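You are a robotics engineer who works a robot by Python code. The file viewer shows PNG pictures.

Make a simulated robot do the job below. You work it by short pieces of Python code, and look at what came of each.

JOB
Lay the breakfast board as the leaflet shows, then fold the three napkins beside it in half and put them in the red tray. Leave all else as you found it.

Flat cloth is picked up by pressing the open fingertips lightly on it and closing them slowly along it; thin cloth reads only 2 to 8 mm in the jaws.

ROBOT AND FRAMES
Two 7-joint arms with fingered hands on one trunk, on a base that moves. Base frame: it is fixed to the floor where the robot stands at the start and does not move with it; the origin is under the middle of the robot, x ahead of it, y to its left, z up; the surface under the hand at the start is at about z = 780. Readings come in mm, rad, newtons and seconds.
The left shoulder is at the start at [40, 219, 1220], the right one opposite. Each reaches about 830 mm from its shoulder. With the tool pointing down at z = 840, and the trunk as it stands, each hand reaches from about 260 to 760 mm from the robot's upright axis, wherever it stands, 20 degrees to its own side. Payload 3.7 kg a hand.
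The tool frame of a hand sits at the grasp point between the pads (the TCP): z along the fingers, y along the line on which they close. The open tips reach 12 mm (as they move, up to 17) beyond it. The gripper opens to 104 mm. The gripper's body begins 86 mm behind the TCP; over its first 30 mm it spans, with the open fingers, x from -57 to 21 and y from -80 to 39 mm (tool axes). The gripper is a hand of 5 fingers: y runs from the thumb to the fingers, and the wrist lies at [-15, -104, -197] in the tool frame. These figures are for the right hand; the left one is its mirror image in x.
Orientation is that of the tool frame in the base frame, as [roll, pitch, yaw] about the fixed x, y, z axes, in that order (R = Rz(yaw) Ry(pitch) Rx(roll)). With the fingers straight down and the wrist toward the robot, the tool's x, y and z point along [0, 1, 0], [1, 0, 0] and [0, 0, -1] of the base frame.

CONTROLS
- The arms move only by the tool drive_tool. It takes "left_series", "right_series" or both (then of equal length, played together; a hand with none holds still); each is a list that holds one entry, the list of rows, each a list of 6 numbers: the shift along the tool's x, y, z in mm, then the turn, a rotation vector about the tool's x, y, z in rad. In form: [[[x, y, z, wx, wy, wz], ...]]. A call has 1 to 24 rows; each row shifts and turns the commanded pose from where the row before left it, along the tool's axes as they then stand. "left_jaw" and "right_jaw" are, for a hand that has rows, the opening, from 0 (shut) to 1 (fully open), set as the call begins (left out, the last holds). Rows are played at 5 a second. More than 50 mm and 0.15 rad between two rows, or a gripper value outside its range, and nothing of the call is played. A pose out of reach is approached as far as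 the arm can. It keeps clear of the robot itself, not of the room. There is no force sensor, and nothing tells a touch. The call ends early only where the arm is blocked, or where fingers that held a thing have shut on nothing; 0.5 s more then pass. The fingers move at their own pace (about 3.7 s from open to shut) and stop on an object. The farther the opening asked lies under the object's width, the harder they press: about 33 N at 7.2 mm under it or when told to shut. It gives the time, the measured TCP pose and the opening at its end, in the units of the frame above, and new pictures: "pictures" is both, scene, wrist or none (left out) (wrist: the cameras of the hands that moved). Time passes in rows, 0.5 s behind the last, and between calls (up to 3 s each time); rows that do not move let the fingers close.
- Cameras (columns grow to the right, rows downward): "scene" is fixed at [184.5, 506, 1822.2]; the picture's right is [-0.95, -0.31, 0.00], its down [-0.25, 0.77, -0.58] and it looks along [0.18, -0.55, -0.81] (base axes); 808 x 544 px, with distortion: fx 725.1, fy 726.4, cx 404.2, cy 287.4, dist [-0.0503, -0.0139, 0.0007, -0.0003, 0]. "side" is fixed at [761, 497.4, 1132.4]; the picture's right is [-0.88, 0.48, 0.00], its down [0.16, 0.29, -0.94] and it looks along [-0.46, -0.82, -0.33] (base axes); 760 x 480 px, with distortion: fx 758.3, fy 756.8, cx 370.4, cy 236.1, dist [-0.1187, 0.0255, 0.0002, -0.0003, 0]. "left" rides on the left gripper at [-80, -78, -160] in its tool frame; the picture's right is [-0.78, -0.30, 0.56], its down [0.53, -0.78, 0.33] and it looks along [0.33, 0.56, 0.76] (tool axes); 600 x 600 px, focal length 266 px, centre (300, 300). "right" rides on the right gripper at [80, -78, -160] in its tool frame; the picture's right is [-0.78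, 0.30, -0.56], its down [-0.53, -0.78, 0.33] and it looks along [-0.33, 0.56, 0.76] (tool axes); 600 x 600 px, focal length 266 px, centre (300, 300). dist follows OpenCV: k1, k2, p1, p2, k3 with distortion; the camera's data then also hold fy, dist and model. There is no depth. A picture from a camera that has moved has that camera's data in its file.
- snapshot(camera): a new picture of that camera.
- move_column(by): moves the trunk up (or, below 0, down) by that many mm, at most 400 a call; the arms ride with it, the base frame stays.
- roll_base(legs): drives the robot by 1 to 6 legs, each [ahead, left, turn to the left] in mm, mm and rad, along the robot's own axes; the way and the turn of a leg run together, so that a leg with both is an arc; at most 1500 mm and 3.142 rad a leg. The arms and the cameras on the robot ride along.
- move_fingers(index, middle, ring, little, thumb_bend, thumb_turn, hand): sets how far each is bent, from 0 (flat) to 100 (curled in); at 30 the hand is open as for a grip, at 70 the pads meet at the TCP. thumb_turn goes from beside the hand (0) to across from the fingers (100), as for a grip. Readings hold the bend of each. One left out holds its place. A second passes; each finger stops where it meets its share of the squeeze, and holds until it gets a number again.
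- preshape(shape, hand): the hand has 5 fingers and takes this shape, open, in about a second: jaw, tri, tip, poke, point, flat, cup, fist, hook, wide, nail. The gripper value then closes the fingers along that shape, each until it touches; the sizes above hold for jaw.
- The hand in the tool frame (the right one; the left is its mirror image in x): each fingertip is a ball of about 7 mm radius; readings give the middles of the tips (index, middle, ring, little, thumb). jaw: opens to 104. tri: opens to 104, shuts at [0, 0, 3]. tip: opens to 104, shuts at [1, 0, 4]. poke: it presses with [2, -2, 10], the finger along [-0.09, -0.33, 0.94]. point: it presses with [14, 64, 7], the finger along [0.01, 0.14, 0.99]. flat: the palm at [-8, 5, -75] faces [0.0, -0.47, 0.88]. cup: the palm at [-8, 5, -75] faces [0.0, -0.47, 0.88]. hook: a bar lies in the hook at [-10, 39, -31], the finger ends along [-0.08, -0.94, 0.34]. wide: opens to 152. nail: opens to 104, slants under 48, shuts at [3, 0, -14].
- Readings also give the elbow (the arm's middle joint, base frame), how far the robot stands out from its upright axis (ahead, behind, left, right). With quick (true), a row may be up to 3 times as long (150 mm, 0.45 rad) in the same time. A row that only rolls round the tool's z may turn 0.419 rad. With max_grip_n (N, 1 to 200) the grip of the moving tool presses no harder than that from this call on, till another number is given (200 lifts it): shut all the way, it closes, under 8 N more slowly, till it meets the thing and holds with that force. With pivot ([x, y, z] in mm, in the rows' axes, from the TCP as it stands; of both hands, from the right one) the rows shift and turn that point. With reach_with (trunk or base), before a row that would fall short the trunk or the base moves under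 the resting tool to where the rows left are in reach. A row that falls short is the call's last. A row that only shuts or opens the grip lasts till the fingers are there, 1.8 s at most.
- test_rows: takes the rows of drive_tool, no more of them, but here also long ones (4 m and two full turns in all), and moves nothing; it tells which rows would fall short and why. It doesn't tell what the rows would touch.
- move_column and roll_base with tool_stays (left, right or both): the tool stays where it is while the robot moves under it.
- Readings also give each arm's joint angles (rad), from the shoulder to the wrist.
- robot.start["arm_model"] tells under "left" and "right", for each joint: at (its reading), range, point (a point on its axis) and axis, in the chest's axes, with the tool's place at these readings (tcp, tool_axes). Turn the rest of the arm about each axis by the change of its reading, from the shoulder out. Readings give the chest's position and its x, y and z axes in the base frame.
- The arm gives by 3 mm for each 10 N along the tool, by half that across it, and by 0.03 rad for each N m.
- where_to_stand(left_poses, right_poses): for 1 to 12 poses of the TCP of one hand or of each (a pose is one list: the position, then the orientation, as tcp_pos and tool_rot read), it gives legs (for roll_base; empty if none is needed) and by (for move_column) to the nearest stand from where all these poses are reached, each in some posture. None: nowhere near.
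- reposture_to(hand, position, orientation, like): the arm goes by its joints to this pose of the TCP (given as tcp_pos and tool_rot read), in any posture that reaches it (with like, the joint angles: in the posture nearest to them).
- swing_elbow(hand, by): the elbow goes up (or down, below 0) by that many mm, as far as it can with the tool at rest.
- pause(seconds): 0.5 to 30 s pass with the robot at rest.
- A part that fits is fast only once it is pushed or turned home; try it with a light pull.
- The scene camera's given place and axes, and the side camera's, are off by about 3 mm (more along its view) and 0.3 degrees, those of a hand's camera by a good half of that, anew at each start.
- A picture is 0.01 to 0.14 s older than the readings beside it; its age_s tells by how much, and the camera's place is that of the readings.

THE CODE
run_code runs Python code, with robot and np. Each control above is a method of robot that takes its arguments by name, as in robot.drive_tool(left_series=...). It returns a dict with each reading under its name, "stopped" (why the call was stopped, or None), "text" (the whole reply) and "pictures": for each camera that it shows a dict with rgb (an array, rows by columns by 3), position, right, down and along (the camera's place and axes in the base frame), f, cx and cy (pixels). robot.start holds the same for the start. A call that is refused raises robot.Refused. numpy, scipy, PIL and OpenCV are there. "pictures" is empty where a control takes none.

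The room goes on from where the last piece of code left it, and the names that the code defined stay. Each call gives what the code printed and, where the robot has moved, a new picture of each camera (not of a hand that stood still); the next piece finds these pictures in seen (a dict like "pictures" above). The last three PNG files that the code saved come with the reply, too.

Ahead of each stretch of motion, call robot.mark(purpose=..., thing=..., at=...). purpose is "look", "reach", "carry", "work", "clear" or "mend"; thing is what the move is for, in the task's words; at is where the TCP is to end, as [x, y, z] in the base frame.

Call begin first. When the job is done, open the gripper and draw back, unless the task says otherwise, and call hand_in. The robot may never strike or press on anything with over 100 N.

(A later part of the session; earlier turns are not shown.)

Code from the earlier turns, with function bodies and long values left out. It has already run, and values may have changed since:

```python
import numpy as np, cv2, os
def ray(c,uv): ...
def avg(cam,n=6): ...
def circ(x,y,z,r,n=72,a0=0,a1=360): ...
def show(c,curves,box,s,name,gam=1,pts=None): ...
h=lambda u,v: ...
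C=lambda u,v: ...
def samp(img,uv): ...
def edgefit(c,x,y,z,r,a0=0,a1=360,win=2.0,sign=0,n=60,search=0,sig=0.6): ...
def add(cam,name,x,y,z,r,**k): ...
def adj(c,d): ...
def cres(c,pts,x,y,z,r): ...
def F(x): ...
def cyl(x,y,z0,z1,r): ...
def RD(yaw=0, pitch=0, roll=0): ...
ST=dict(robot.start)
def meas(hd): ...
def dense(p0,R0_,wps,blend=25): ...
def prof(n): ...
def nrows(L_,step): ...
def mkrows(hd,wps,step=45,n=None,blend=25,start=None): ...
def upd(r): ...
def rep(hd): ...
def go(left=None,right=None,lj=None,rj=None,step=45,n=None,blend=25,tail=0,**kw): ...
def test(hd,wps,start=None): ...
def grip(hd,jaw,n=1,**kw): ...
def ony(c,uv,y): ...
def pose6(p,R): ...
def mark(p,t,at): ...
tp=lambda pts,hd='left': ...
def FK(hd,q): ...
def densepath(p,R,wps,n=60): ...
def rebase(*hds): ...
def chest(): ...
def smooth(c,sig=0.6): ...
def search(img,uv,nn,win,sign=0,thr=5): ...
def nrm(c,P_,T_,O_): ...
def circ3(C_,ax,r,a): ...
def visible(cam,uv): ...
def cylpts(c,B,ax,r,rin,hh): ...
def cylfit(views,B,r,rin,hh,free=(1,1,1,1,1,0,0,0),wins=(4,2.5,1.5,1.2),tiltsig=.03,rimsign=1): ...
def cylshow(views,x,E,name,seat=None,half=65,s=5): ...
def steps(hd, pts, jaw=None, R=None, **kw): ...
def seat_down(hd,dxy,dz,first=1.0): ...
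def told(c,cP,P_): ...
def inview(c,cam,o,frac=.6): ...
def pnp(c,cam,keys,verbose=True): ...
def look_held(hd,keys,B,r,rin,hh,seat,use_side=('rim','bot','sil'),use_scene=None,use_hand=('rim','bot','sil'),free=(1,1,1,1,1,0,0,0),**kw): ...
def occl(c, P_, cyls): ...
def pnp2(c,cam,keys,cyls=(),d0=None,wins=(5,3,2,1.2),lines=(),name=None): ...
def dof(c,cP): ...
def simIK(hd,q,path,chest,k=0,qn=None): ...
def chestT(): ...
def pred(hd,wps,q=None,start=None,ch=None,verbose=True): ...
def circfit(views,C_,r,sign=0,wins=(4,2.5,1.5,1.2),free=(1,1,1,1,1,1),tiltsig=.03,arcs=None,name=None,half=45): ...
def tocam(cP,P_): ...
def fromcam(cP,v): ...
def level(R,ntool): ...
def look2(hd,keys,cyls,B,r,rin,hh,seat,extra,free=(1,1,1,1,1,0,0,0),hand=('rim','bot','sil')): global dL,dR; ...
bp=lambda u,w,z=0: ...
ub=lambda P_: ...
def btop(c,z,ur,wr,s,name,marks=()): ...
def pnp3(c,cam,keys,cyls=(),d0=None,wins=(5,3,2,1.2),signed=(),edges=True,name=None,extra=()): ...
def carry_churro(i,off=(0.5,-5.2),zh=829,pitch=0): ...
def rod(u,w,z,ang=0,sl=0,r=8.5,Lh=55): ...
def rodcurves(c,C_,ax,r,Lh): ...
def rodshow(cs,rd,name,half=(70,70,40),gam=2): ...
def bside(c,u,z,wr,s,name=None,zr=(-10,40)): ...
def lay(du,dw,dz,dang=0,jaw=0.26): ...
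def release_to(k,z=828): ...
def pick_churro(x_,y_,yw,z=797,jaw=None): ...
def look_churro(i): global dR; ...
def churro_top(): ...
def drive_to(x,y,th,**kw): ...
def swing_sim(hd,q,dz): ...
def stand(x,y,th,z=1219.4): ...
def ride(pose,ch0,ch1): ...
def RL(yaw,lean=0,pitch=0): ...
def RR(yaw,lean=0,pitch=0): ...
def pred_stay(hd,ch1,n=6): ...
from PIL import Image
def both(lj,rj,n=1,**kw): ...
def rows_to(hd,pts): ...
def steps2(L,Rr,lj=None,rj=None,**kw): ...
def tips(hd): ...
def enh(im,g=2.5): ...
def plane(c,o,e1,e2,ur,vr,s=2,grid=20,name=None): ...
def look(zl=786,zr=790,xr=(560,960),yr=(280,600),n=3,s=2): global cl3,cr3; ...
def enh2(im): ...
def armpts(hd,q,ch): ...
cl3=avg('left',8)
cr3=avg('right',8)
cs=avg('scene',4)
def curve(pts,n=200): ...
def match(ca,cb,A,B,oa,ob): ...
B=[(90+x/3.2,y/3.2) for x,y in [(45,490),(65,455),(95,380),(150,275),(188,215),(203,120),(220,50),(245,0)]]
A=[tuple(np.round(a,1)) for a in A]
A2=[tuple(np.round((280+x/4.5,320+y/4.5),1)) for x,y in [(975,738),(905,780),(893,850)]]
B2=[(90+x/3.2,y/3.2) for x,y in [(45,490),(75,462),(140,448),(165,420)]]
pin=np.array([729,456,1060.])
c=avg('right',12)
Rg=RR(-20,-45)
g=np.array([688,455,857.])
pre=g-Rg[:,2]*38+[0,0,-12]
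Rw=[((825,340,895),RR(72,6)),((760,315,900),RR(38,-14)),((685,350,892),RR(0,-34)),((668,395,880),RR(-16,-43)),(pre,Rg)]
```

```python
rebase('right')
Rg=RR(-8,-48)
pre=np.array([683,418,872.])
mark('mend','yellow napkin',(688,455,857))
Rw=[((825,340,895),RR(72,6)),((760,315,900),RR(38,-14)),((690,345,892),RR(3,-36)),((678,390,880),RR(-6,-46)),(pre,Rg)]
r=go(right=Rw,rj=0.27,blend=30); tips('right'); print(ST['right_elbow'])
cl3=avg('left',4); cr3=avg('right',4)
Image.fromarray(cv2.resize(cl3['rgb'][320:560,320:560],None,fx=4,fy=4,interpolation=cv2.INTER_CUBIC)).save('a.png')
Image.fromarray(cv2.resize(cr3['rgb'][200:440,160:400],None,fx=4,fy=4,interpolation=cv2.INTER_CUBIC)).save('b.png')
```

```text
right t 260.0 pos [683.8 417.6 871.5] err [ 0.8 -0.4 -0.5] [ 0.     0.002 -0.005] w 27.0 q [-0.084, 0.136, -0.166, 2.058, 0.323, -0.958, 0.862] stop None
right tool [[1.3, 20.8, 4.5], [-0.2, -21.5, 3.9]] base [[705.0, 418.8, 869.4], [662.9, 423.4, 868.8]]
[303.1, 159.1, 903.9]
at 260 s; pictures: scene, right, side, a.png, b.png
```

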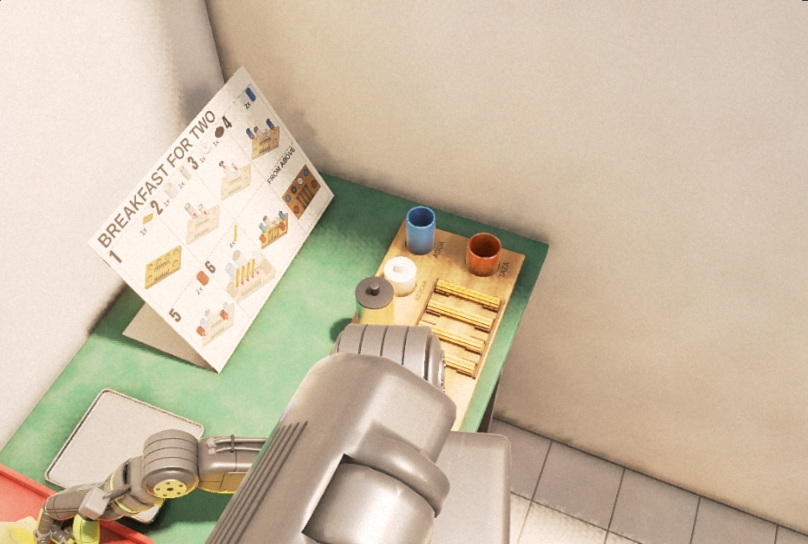

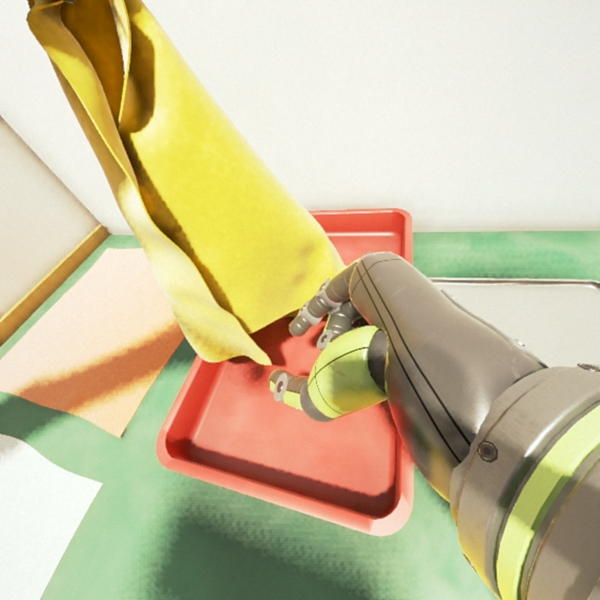

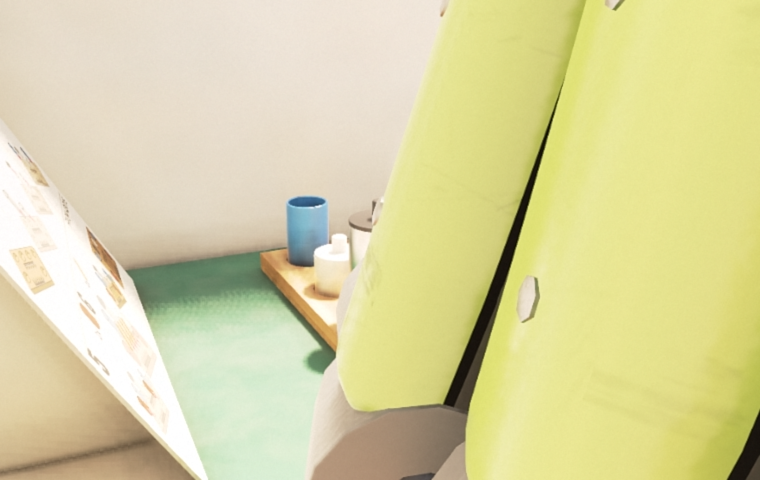

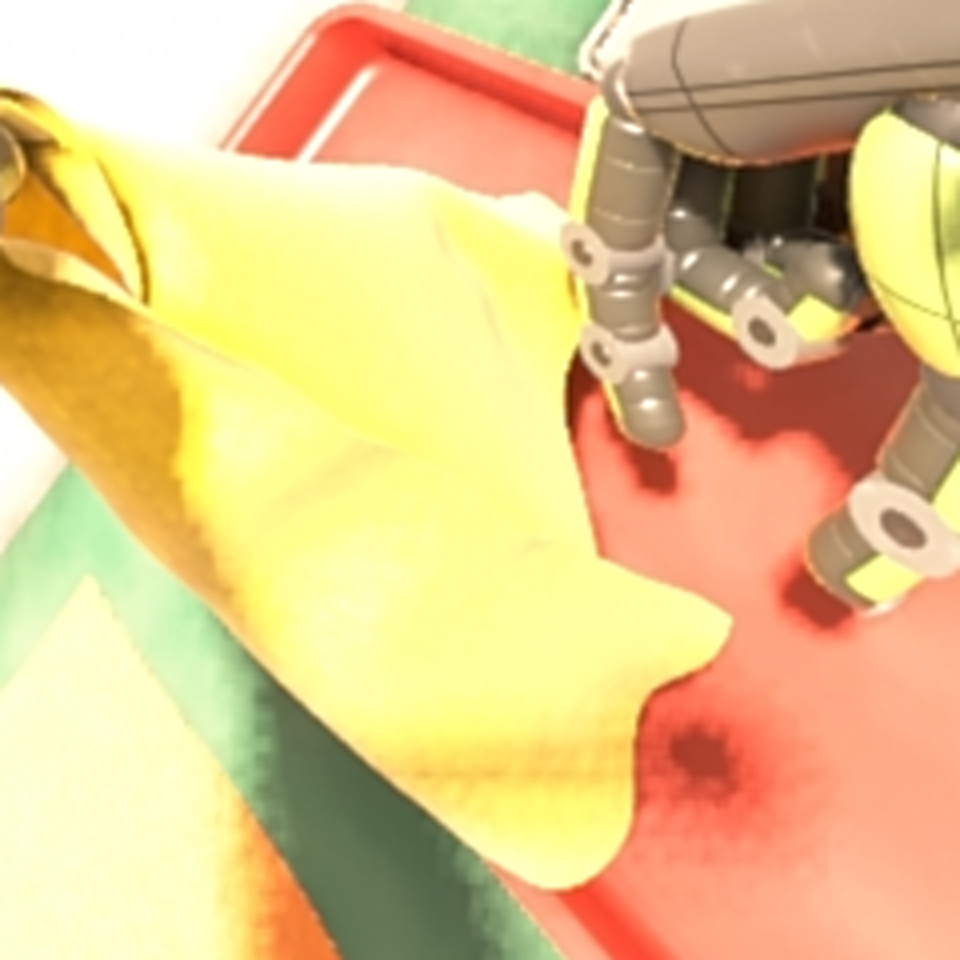

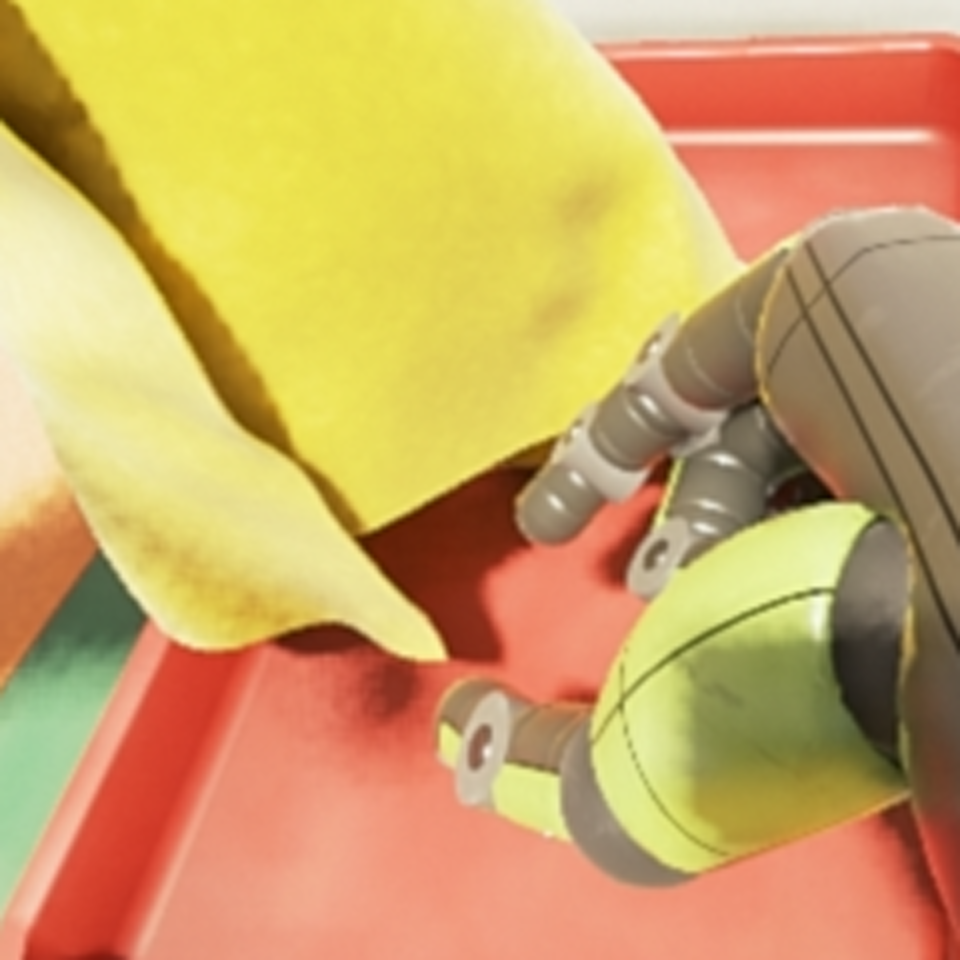

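```python
w=tips('right')
def offs(c,P,uv):
    r_=ray(c,uv)[0]; v=P-np.array(c['position']); return v-r_*(v@r_)
o1=offs(cl3,w[0],(483,425)); o2=offs(cl3,w[4],(529.5,460)); print(o1.round(1),o2.round(1))
o3=offs(cr3,w[0],(160+550/4,200+512/4)); o4=offs(cr3,w[4],(160+472/4,200+712/4)); print(o3.round(1),o4.round(1))
oa=(o1+o2)/2; ob=(o3+o4)/2
A=[(320+x/4,320+y/4) for x,y in [(732,622),(680,590),(600,557),(520,500)]]
B=[(160+x/4,200+y/4) for x,y in [(445,660),(425,620),(360,540),(300,465),(235,420),(150,275),(80,195)]]
match(cl3,cr3,A,B,oa,ob)
A=[(320+x/4,320+y/4) for x,y in [(710,662),(650,692),(635,760)]]
B=[(160+x/4,200+y/4) for x,y in [(445,660),(395,655),(345,625),(300,630),(230,650)]]
match(cl3,cr3,A,B,oa,ob)
A=[(320+x/4,320+y/4) for x,y in [(598,552),(580,480)]]
B=[(160+x/4,200+y/4) for x,y in [(330,555),(362,535),(440,495),(560,432)]]
match(cl3,cr3,A,B,oa,ob);
```

```text
right tool [[1.3, 20.8, 4.5], [-0.2, -21.5, 3.9]] base [[705.0, 418.8, 869.4], [662.9, 423.4, 868.8]]
[ 5.6 10.3  1.3] [3.4 8.2 0.2]
[ 1.2 -0.3  0.6] [ 0.2 -2.3 -0.8]
(503.0, 475.5) [687. 445. 836.] 0.3
(490.0, 467.5) [690. 446. 856.] 0.0
(470.0, 459.25) [692. 451. 885.] 0.1
(450.0, 445.0) [686. 452. 930.] 0.1
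(497.5, 485.5) [668. 456. 886.] 0.0
(482.5, 493.0) [692. 469. 839.] 0.1
(478.75, 510.0) [717. 488. 770.] 0.0
(469.5, 458.0) [700. 450. 871.] 0.0
(465.0, 440.0) [712. 438. 867.] 0.0
at 260 s; pictures: none, as the robot has not moved
```

```python
r=steps2(None,[(685,425,862),(686.5,434,856),(688,444,854),(689,452,854),(689.5,457,854)],None,0.21); tips('right')
cl3=avg('left',2); cr3=avg('right',2)
a=cv2.resize(cl3['rgb'][400:560,420:580],None,fx=4.5,fy=4.5,interpolation=cv2.INTER_CUBIC)
b=cv2.resize(cr3['rgb'][270:430,210:370],None,fx=4.5,fy=4.5,interpolation=cv2.INTER_CUBIC)
Image.fromarray(np.hstack([a,b])).save('a.png')
```

```text
right t 261.4 pos [690.4 456.8 853.1] err [ 0.9 -0.2 -0.9] [ 0.     0.002 -0.003] w 20.4 q [-0.01, 0.168, -0.326, 1.946, 0.197, -0.871, 1.037] stop None
right tool [[-0.4, 17.1, 3.8], [0.9, -18.5, 3.0]] base [[707.7, 456.9, 850.2], [672.5, 462.2, 851.8]]
at 262 s; pictures: scene, right, side, a.png
```

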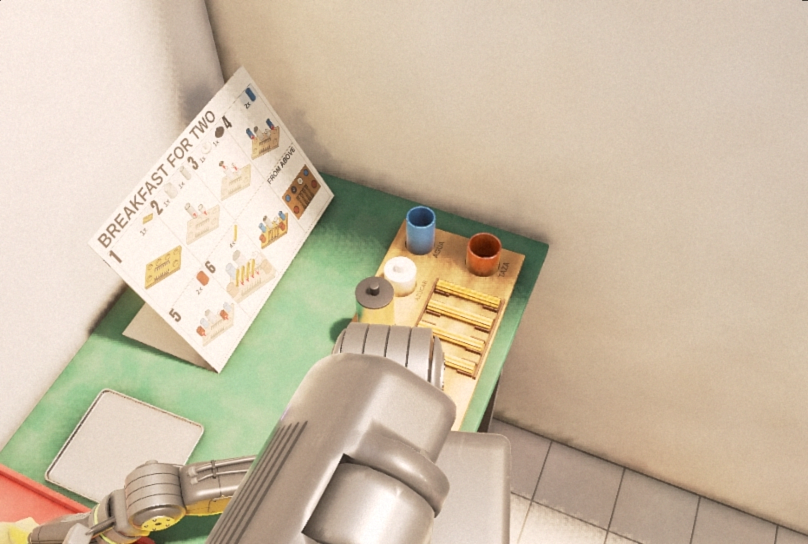

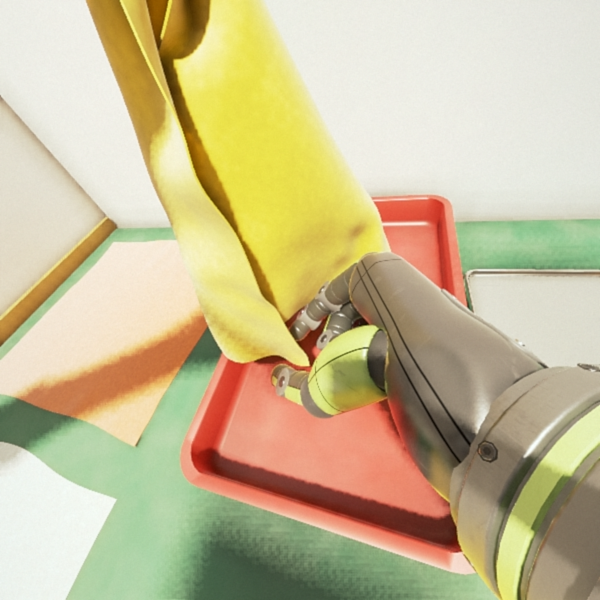

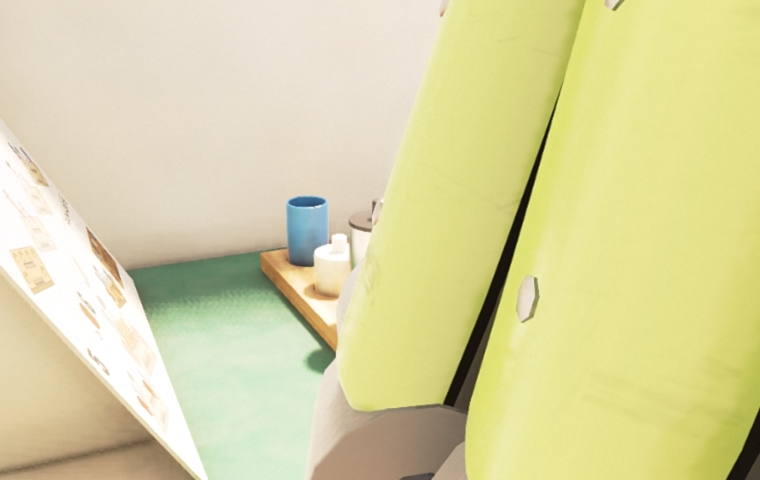

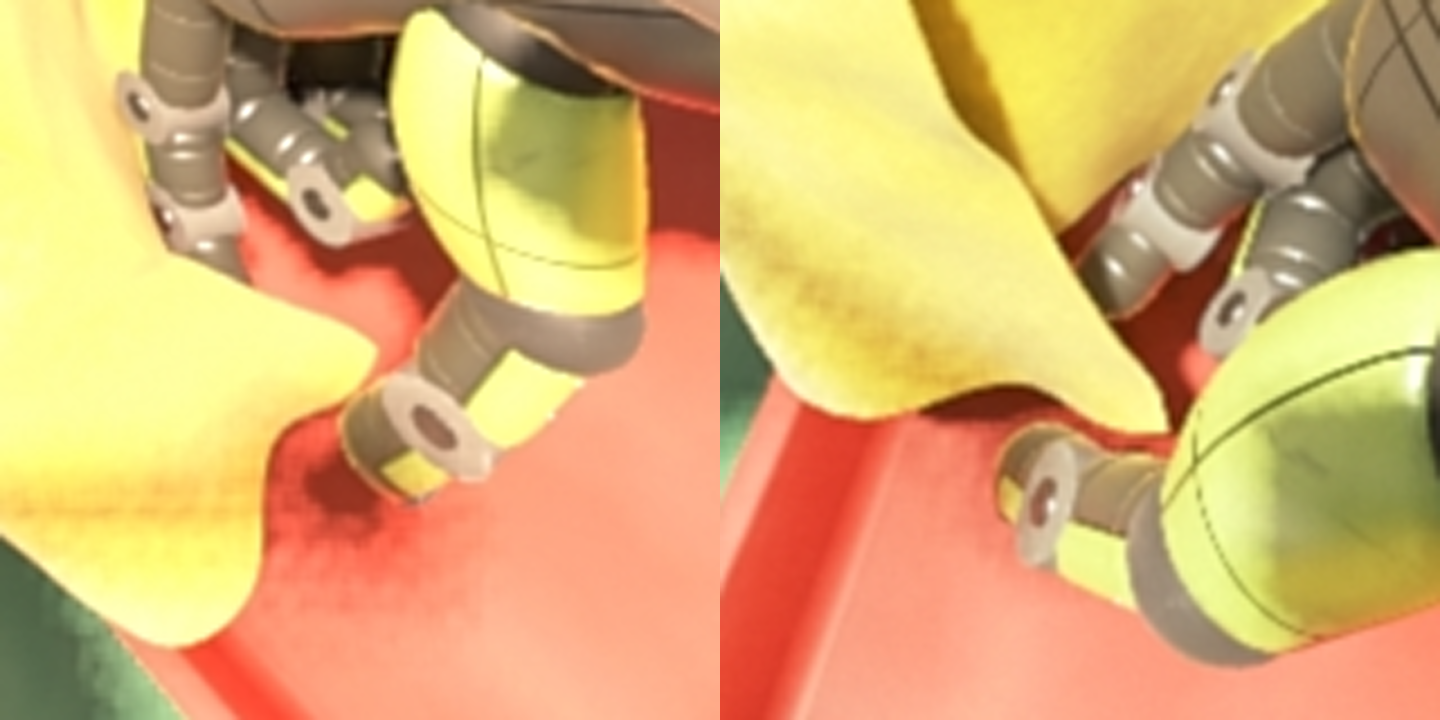

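```python
r=steps2(None,[(690,460,854.5)]*7,None,0,max_grip_n=9); tips('right')
cl3=avg('left',2); cr3=avg('right',2)
a=cv2.resize(cl3['rgb'][400:560,420:580],None,fx=4.5,fy=4.5,interpolation=cv2.INTER_CUBIC)
b=cv2.resize(cr3['rgb'][270:430,210:370],None,fx=4.5,fy=4.5,interpolation=cv2.INTER_CUBIC)
Image.fromarray(np.hstack([a,b])).save('a.png')
```

```text
right t 263.4 pos [690.3 459.4 853.9] err [ 0.3 -0.6 -0.6] [ 0.     0.002 -0.003] w 0.0 q [0.002, 0.183, -0.349, 1.944, 0.187, -0.871, 1.07] stop None
right tool [[5.5, 4.7, 4.7], [-1.8, -6.5, 4.2]] base [[696.0, 465.8, 854.8], [684.1, 462.2, 849.8]]
at 264 s; pictures: scene, right, side, a.png
```

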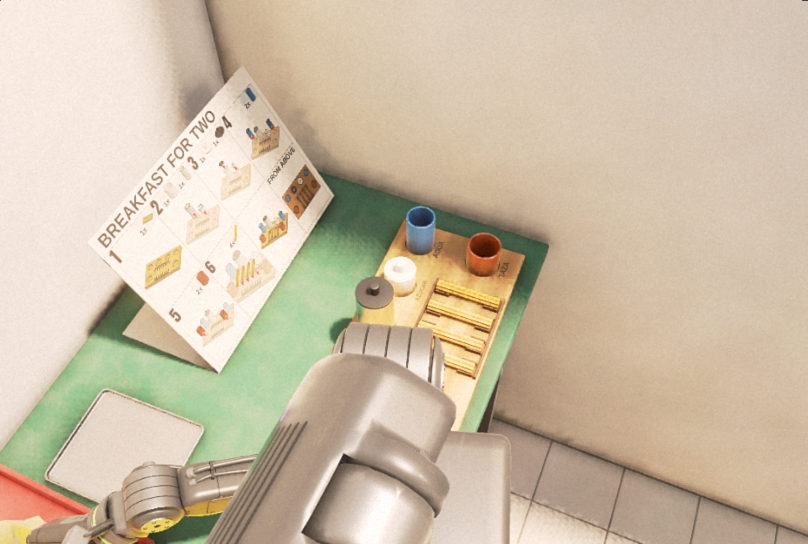

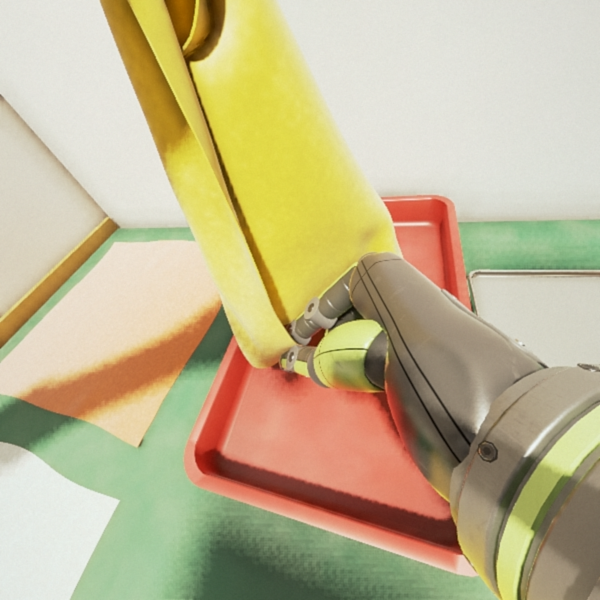

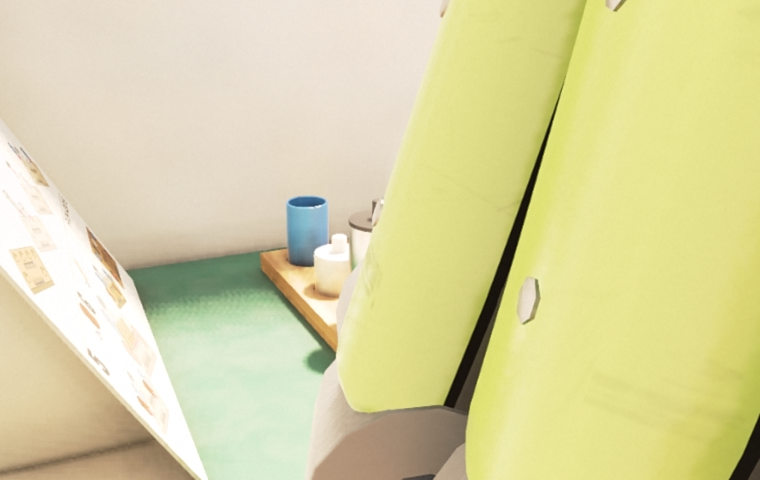

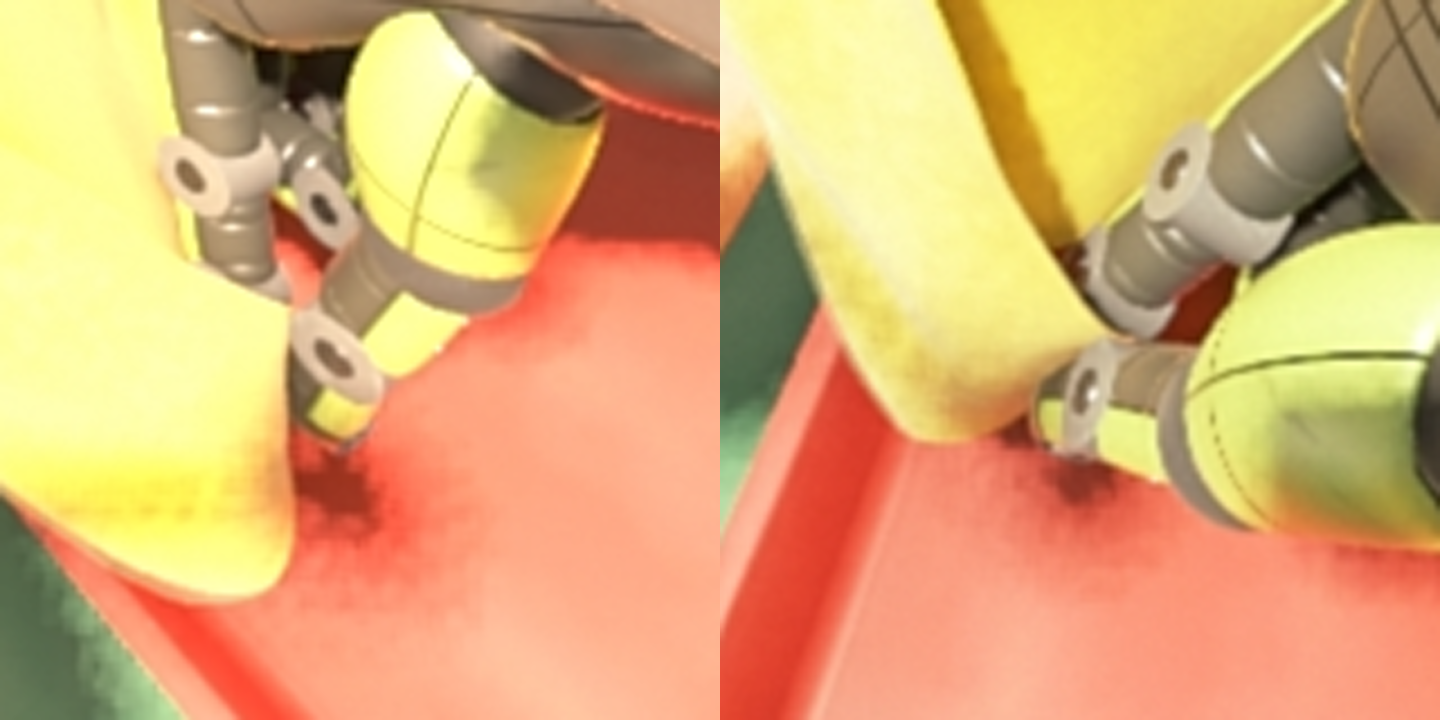

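```python
Ls=[((720,470,1062),RL(-28,5,26)),((712,500,1075),RL(-12,3,26)),((705,530,1090),RL(0,0,26))]
Rs=[((688,405,875),RR(-6,-40,4)),((686,330,965),RR(-4,-20,14)),((688,322,1092),RR(0,0,26))]
ql,pl=pred('left',Ls); qr,pr=pred('right',Rs)
ch0=chestT()
for st in ((50,410,0.15),(40,415,0.1)):
    ch1=stand(*st); print(st)
    for hd,q,p,W in (('left',ql,pl,[((600,535,1060),RL(0,0,26)),((470,548,930),RL(-5,0,20)),((340,562,802),RL(-20,0,15)),((380,520,870),RL(-50,5,8)),((345,370,830),RL(-96,8,0)),((345,365,792),None)]),('right',qr,pr,[((580,318,1065),RR(0,0,26)),((450,330,935),RR(0,0,22)),((320,343,805),RR(10,0,20)),((380,330,870),RR(35,3,10)),((545,335,830),RR(84,8,0)),((550,340,796),None)])):
        p1=ride(p,ch0,ch1); print(hd,p1[0].round()); pred(hd,W,q,p1,ch1)
```

```text
[ 720.  470. 1062.] q [ 1.09  0.43 -1.11  2.    0.49 -1.13  0.71] elb [ 439.  800. 1091.] ey 796.0 800.0 ez 1091.0 margin j4 0.51 res 0.0
[ 712.  500. 1075.] q [ 1.08  0.41 -1.09  2.09  0.33 -1.41  0.92] elb [ 442.  793. 1087.] ey 793.0 800.0 ez 1087.0 margin j4 0.43 res 0.0
[ 705.  530. 1090.] q [ 1.08  0.41 -1.05  2.13  0.28 -1.59  1.03] elb [ 442.  794. 1089.] ey 793.0 794.0 ez 1087.0 margin j4 0.38 res 0.0
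[688. 405. 875.] q [-0.01  0.33 -0.31  2.08  0.23 -0.99  1.02] elb [339. 109. 918.] ey 109.0 154.0 ez 907.0 margin j4 0.43 res 0.0
[686. 330. 965.] q [ 0.13  0.48 -0.29  2.39  0.13 -1.45  0.93] elb [388.  74. 941.] ey 74.0 109.0 ez 918.0 margin j4 0.13 res 0.0
[ 688.  322. 1092.] q [ 0.93  0.71 -0.86  2.48  0.21 -1.98  1.17] elb [ 548.   56. 1080.] ey 56.0 105.0 ez 941.0 margin j4 0.03 res 3.9
(50, 410, 0.15)
left [ 547.  500. 1091.]
[ 600.  535. 1060.] q [ 1.05  0.45 -1.05  1.95  0.24 -1.42  1.02] elb [ 294.  792. 1082.] ey 781.0 792.0 ez 1082.0 margin j4 0.38 res 0.0
[470. 548. 930.] q [ 0.7   0.69 -1.2   2.28  0.02 -1.35  1.15] elb [ 196.  844. 1029.] ey 792.0 844.0 ez 1029.0 margin j4 0.24 res 0.0
[340. 562. 802.] q [ 0.36  0.96 -1.39  2.27 -0.35 -0.9   1.24] elb [  91.  890. 1036.] ey 844.0 890.0 ez 1027.0 margin j4 0.19 res 0.0
[380. 520. 870.] q [ 0.95  0.89 -1.57  2.28  0.46 -0.8   0.6 ] elb [ 193.  891. 1095.] ey 890.0 895.0 ez 1036.0 margin j4 0.21 res 0.0
[345. 370. 830.] q [ 1.24  0.31 -1.9   1.93  1.02 -0.65 -0.09] elb [ 329.  755. 1114.] ey 755.0 891.0 ez 1092.0 margin j4 0.24 res 0.0
[345. 365. 792.] q [ 1.16  0.28 -1.93  1.83  0.97 -0.59 -0.11] elb [ 323.  745. 1091.] ey 745.0 755.0 ez 1091.0 margin j4 0.58 res 0.0
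right [ 515.  293. 1093.]
[ 580.  318. 1065.] q [ 0.91  0.7  -0.91  2.25  0.18 -1.69  1.13] elb [ 354.   40. 1075.] ey 35.0 40.0 ez 1075.0 margin j4 0.03 res 3.9
[450. 330. 935.] q [ 0.55  0.71 -1.22  2.46 -0.27 -1.78  1.35] elb [ 286.   30. 1008.] ey 30.0 40.0 ez 1008.0 margin j4 0.05 res 0.0
[320. 343. 805.] q [ 0.23  0.74 -1.61  2.3  -0.79 -1.56  1.58] elb [206.  11. 979.] ey 11.0 30.0 ez 979.0 margin j4 0.05 res 0.0
[380. 330. 870.] q [ 0.73  1.04 -1.57  2.48 -0.05 -1.15  1.23] elb [ 278.  -43. 1087.] ey -43.0 11.0 ez 979.0 margin j4 0.03 res 1.9
[545. 335. 830.] q [ 1.48  0.78 -2.09  1.64  1.82 -0.37 -0.75] elb [ 386.   28. 1188.] ey -46.0 28.0 ez 1090.0 margin j4 0.03 res 1.9
[550. 340. 796.] q [ 1.38  0.73 -2.05  1.54  1.85 -0.35 -0.83] elb [ 390.   41. 1163.] ey 28.0 41.0 ez 1163.0 margin j3 0.48 res 0.0
(40, 415, 0.1)
left [ 541.  480. 1091.]
[ 600.  535. 1060.] q [ 1.04  0.48 -1.03  1.95  0.23 -1.43  1.03] elb [ 297.  794. 1083.] ey 773.0 794.0 ez 1083.0 margin j4 0.38 res 0.0
[470. 548. 930.] q [ 0.69  0.72 -1.18  2.28  0.02 -1.36  1.17] elb [ 202.  847. 1031.] ey 794.0 847.0 ez 1031.0 margin j4 0.24 res 0.0
[340. 562. 802.] q [ 0.35  0.97 -1.38  2.27 -0.36 -0.93  1.28] elb [ 101.  894. 1038.] ey 847.0 894.0 ez 1029.0 margin j4 0.19 res 0.0
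[380. 520. 870.] q [ 0.92  0.92 -1.54  2.28  0.45 -0.81  0.62] elb [ 198.  893. 1095.] ey 893.0 898.0 ez 1038.0 margin j4 0.21 res 0.0
[345. 370. 830.] q [ 1.22  0.35 -1.87  1.92  1.01 -0.66 -0.08] elb [ 330.  756. 1110.] ey 756.0 893.0 ez 1091.0 margin j4 0.23 res 0.0
[345. 365. 792.] q [ 1.15  0.32 -1.9   1.83  0.96 -0.61 -0.11] elb [ 324.  746. 1088.] ey 746.0 756.0 ez 1088.0 margin j4 0.59 res 0.0
right [ 499.  275. 1093.]
[ 580.  318. 1065.] q [ 0.93  0.65 -0.92  2.18  0.19 -1.63  1.09] elb [ 334.   45. 1074.] ey 27.0 45.0 ez 1074.0 margin j4 0.03 res 3.9
[450. 330. 935.] q [ 0.57  0.68 -1.2   2.42 -0.23 -1.71  1.31] elb [ 263.   31. 1007.] ey 31.0 45.0 ez 1007.0 margin j4 0.10 res 0.0
[320. 343. 805.] q [ 0.24  0.75 -1.56  2.29 -0.74 -1.48  1.54] elb [179.   8. 981.] ey 8.0 31.0 ez 981.0 margin j4 0.09 res 0.0
[380. 330. 870.] q [ 0.69  1.01 -1.46  2.44  0.03 -1.1   1.12] elb [ 245.  -43. 1078.] ey -43.0 8.0 ez 981.0 margin j4 0.07 res 0.0
[545. 335. 830.] q [ 1.32  0.74 -1.84  1.55  1.76 -0.53 -0.81] elb [ 357.   26. 1155.] ey -45.0 26.0 ez 1078.0 margin j4 0.07 res 0.0
[550. 340. 796.] q [ 1.24  0.69 -1.83  1.44  1.8  -0.5  -0.89] elb [ 360.   41. 1133.] ey 26.0 41.0 ez 1133.0 margin j3 0.72 res 0.0
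at 264 s; pictures: none, as the robot has not moved
```

```python
Ls=[((730,465,1058),RL(-30,5,26)),((770,495,1065),RL(-15,3,26)),((845,545,1085),RL(-3,0,26))]
Rs=[((692,405,878),RR(-6,-40,4)),((740,330,960),RR(-4,-20,14)),((828,338,1090),RR(0,-3,26))]
ql,pl=pred('left',Ls); qr,pr=pred('right',Rs)
ch0=chestT()
for st in ((-50,400,0.2),):
    ch1=stand(*st); print(st)
    for hd,q,p,W in (('left',ql,pl,[((590,535,1050),RL(-5,0,24)),((470,548,930),RL(-5,0,20)),((340,562,808),RL(-10,0,15)),((350,520,870),RL(-40,5,8)),((345,370,830),RL(-96,8,0)),((345,365,792),None)]),('right',qr,pr,[((570,318,1055),RR(0,0,24)),((450,330,935),RR(0,0,22)),((320,343,812),RR(5,0,20)),((380,330,870),RR(35,3,10)),((545,335,830),RR(84,8,0)),((550,340,796),None)])):
        p1=ride(p,ch0,ch1); print(hd,p1[0].round()); pred(hd,W,q,p1,ch1)
```

```text
[ 730.  465. 1058.] q [ 1.1   0.42 -1.12  1.95  0.52 -1.07  0.67] elb [ 442.  797. 1092.] ey 796.0 797.0 ez 1092.0 margin j4 0.56 res 0.0
[ 770.  495. 1065.] q [ 1.11  0.36 -1.09  1.84  0.39 -1.21  0.81] elb [ 453.  780. 1092.] ey 780.0 797.0 ez 1091.0 margin j4 0.56 res 0.0
[ 845.  545. 1085.] q [ 1.19  0.29 -1.03  1.55  0.39 -1.16  0.82] elb [ 472.  764. 1114.] ey 764.0 780.0 ez 1092.0 margin j4 0.67 res 0.0
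[692. 405. 878.] q [ 0.01  0.33 -0.31  2.08  0.24 -1.    1.02] elb [344. 110. 918.] ey 110.0 154.0 ez 907.0 margin j4 0.43 res 0.0
[740. 330. 960.] q [ 0.25  0.49 -0.3   2.2   0.2  -1.36  0.9 ] elb [420.  80. 950.] ey 80.0 110.0 ez 918.0 margin j4 0.32 res 0.0
[ 828.  338. 1090.] q [ 0.76  0.42 -0.47  2.    0.07 -1.59  0.71] elb [ 538.  129. 1020.] ey 80.0 129.0 ez 950.0 margin j4 0.32 res 0.0
(-50, 400, 0.2)
left [ 582.  526. 1087.]
[ 590.  535. 1050.] q [ 1.15  0.3  -1.05  1.48  0.4  -1.08  0.79] elb [ 209.  755. 1103.] ey 754.0 755.0 ez 1103.0 margin j2 0.69 res 0.0
[470. 548. 930.] q [ 0.82  0.52 -1.12  1.89  0.18 -1.13  0.97] elb [ 126.  804. 1033.] ey 755.0 804.0 ez 1033.0 margin j4 0.63 res 0.0
[340. 562. 808.] q [ 0.48  0.73 -1.23  2.05 -0.09 -0.97  1.1 ] elb [  24.  841. 1003.] ey 804.0 841.0 ez 1003.0 margin j4 0.47 res 0.0
[350. 520. 870.] q [ 0.91  0.73 -1.41  2.06  0.55 -0.87  0.55] elb [ 100.  855. 1070.] ey 841.0 856.0 ez 1003.0 margin j4 0.44 res 0.0
[345. 370. 830.] q [ 1.19  0.22 -1.72  1.53  1.49 -0.73 -0.7 ] elb [ 219.  730. 1102.] ey 730.0 855.0 ez 1070.0 margin j4 0.45 res 0.0
[345. 365. 792.] q [ 1.12  0.18 -1.74  1.44  1.48 -0.68 -0.76] elb [ 214.  717. 1080.] ey 717.0 730.0 ez 1080.0 margin j2 0.59 res 0.0
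right [ 561.  320. 1091.]
[ 570.  318. 1055.] q [ 0.72  0.43 -0.5   1.93  0.05 -1.53  0.7 ] elb [ 259.  115. 1013.] ey 115.0 117.0 ez 1013.0 margin j6 0.42 res 0.0
[450. 330. 935.] q [ 0.3   0.47 -0.64  2.21 -0.24 -1.5   0.91] elb [156.  82. 950.] ey 82.0 115.0 ez 950.0 margin j4 0.30 res 0.0
[320. 343. 812.] q [-0.11  0.54 -0.86  2.21 -0.65 -1.27  1.19] elb [ 43.  44. 940.] ey 44.0 82.0 ez 939.0 margin j4 0.26 res 0.0
[380. 330. 870.] q [ 0.31  0.88 -0.81  2.25  0.29 -1.07  0.7 ] elb [ 155.  -21. 1021.] ey -21.0 44.0 ez 940.0 margin j4 0.23 res 0.0
[545. 335. 830.] q [ 0.93  0.62 -1.06  1.18  1.52 -0.96 -1.03] elb [ 281.   70. 1068.] ey -22.0 70.0 ez 1021.0 margin j4 0.27 res 0.0
[550. 340. 796.] q [ 0.9   0.56 -1.06  1.06  1.54 -0.92 -1.12] elb [ 281.   89. 1055.] ey 70.0 89.0 ez 1055.0 margin j2 0.96 res 0.0
at 264 s; pictures: none, as the robot has not moved
```

```python
rebase()
mark('mend','yellow napkin',(828,338,1090))
r=go(left=[Ls[0]],right=[((690,430,866),RR(-7,-44,2)),((694,395,884),RR(-6,-38,5))],n=5,blend=10); tips('right')
```

```text
left t 265.3 pos [ 730.8  465.2 1058.3] err [0.8 0.2 0.3] [ 0.006  0.002 -0.001] w 9.1 q [1.101, 0.421, -1.121, 1.953, 0.529, -1.082, 0.66] stop None
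right t 265.3 pos [694.2 394.9 884.1] err [ 0.2 -0.1  0.1] [ 0.002 -0.004 -0.002] w 0.0 q [0.009, 0.342, -0.297, 2.112, 0.22, -1.035, 1.004] stop None
right tool [[6.4, 3.7, 4.4], [-2.8, -3.5, 3.9]] base [[698.6, 402.2, 884.9], [691.2, 395.4, 879.0]]
at 265 s; pictures: scene, right, left, side
```

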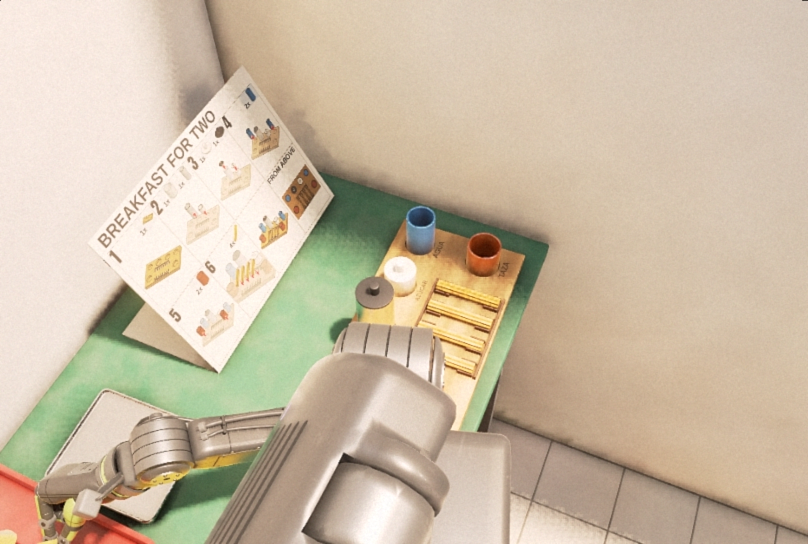

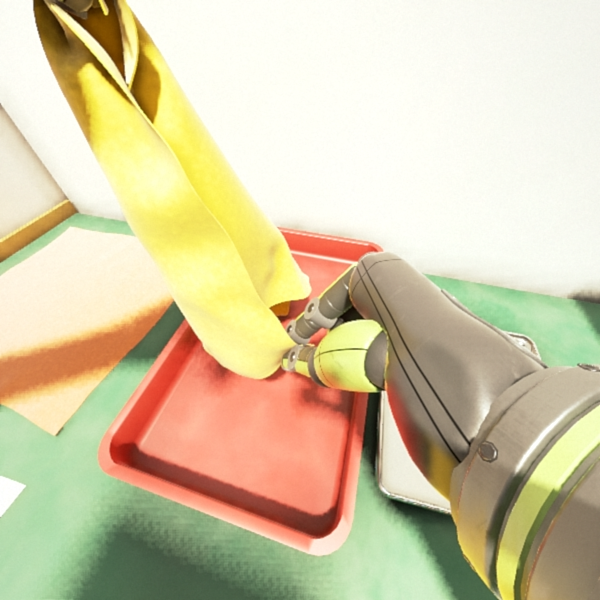

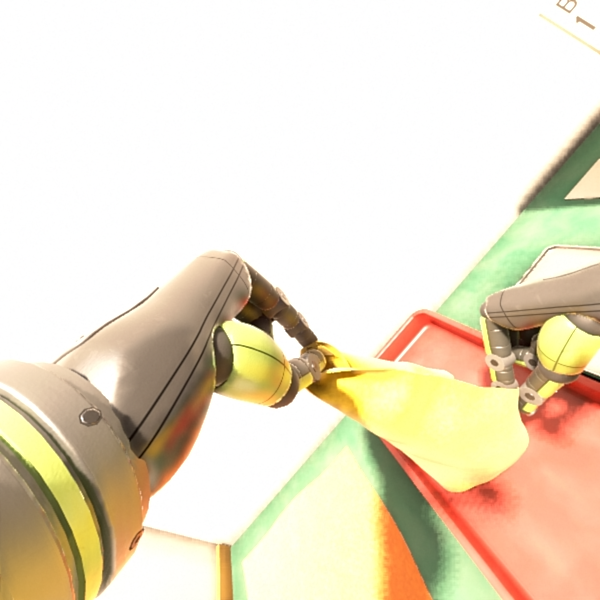

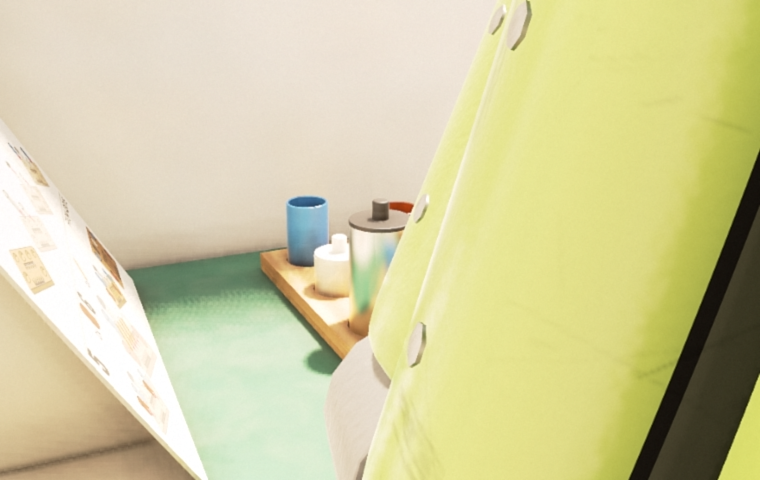

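```python
r=go(left=[((770,495,1065),RL(-15,3,26)),((842,543,1085),RL(-3,0,26))],right=[((738,335,960),RR(-4,-22,14)),((826,338,1090),RR(0,-8,26))],n=12,blend=40); tips('right'); tips('left'); print(ST['left_elbow'],ST['right_elbow'])
```

```text
left t 268.7 pos [ 843.1  541.5 1086.4] err [ 1.1 -1.5  1.4] [ 0.003 -0.004 -0.003] w 9.1 q [1.189, 0.293, -1.03, 1.574, 0.384, -1.173, 0.819] stop None
right t 268.7 pos [ 826.2  339.  1090.7] err [0.2 1.  0.7] [-0.001 -0.005  0.001] w 0.0 q [0.721, 0.429, -0.407, 2.033, 0.129, -1.539, 0.719] stop None
right tool [[6.1, 2.6, 4.9], [-3.9, -3.3, 3.1]] base [[830.3, 345.7, 1088.3], [824.8, 335.6, 1086.0]]
left tool [[-2.4, 6.8, 2.5], [-2.3, -9.5, 1.9]] base [[850.2, 538.7, 1087.2], [835.3, 539.6, 1080.5]]
[471.0, 764.0, 1112.9] [530.2, 122.8, 1012.2]
at 269 s; pictures: scene, right, left, side
```

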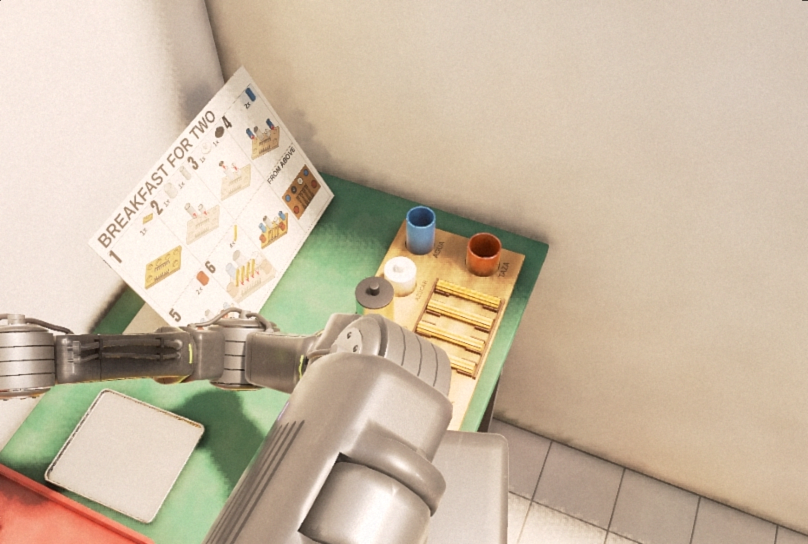

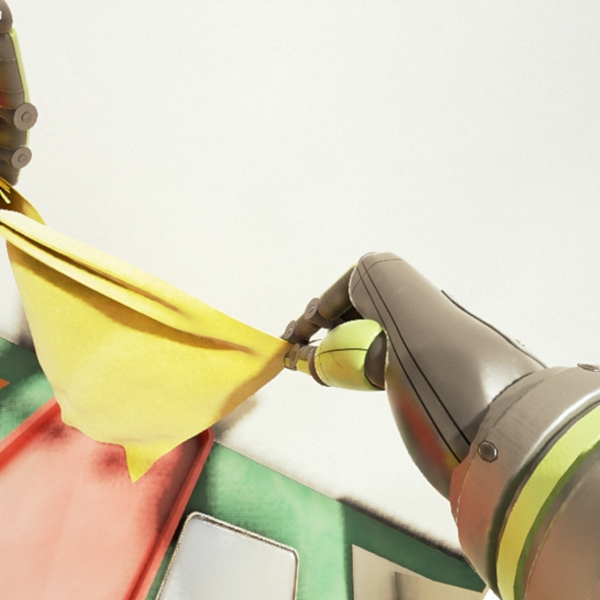

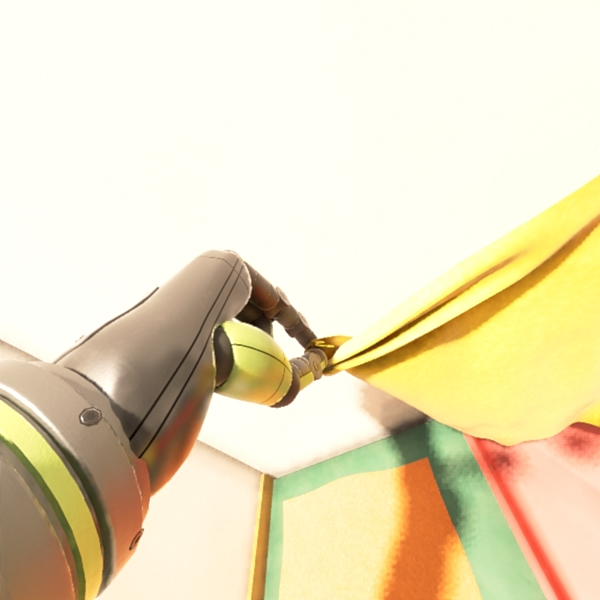

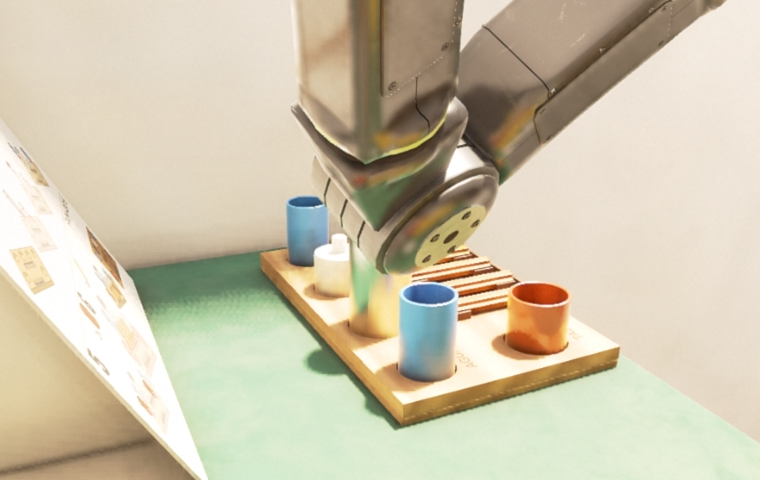

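```python
cl3=avg('left',4); cr3=avg('right',4)
a=plane(cr3,(835,440,1090),(-0.08,-1,0),(0,0,1),(-160,160),(-340,50),2.4)
b=plane(cl3,(832,432,1088),(-0.08,-1,0),(0,0,1),(-160,160),(-340,50),2.4)
Image.fromarray(enh(np.hstack([b,a]),1.8)).save('a.png')
a=cv2.resize(cl3['rgb'][280:470,280:470],None,fx=4,fy=4,interpolation=cv2.INTER_CUBIC)
b=cv2.resize(cr3['rgb'][330:520,30:220],None,fx=4,fy=4,interpolation=cv2.INTER_CUBIC)
Image.fromarray(enh(np.hstack([a,b]),1.8)).save('b.png')
```

```text
at 270 s; pictures: a.png, b.png
```

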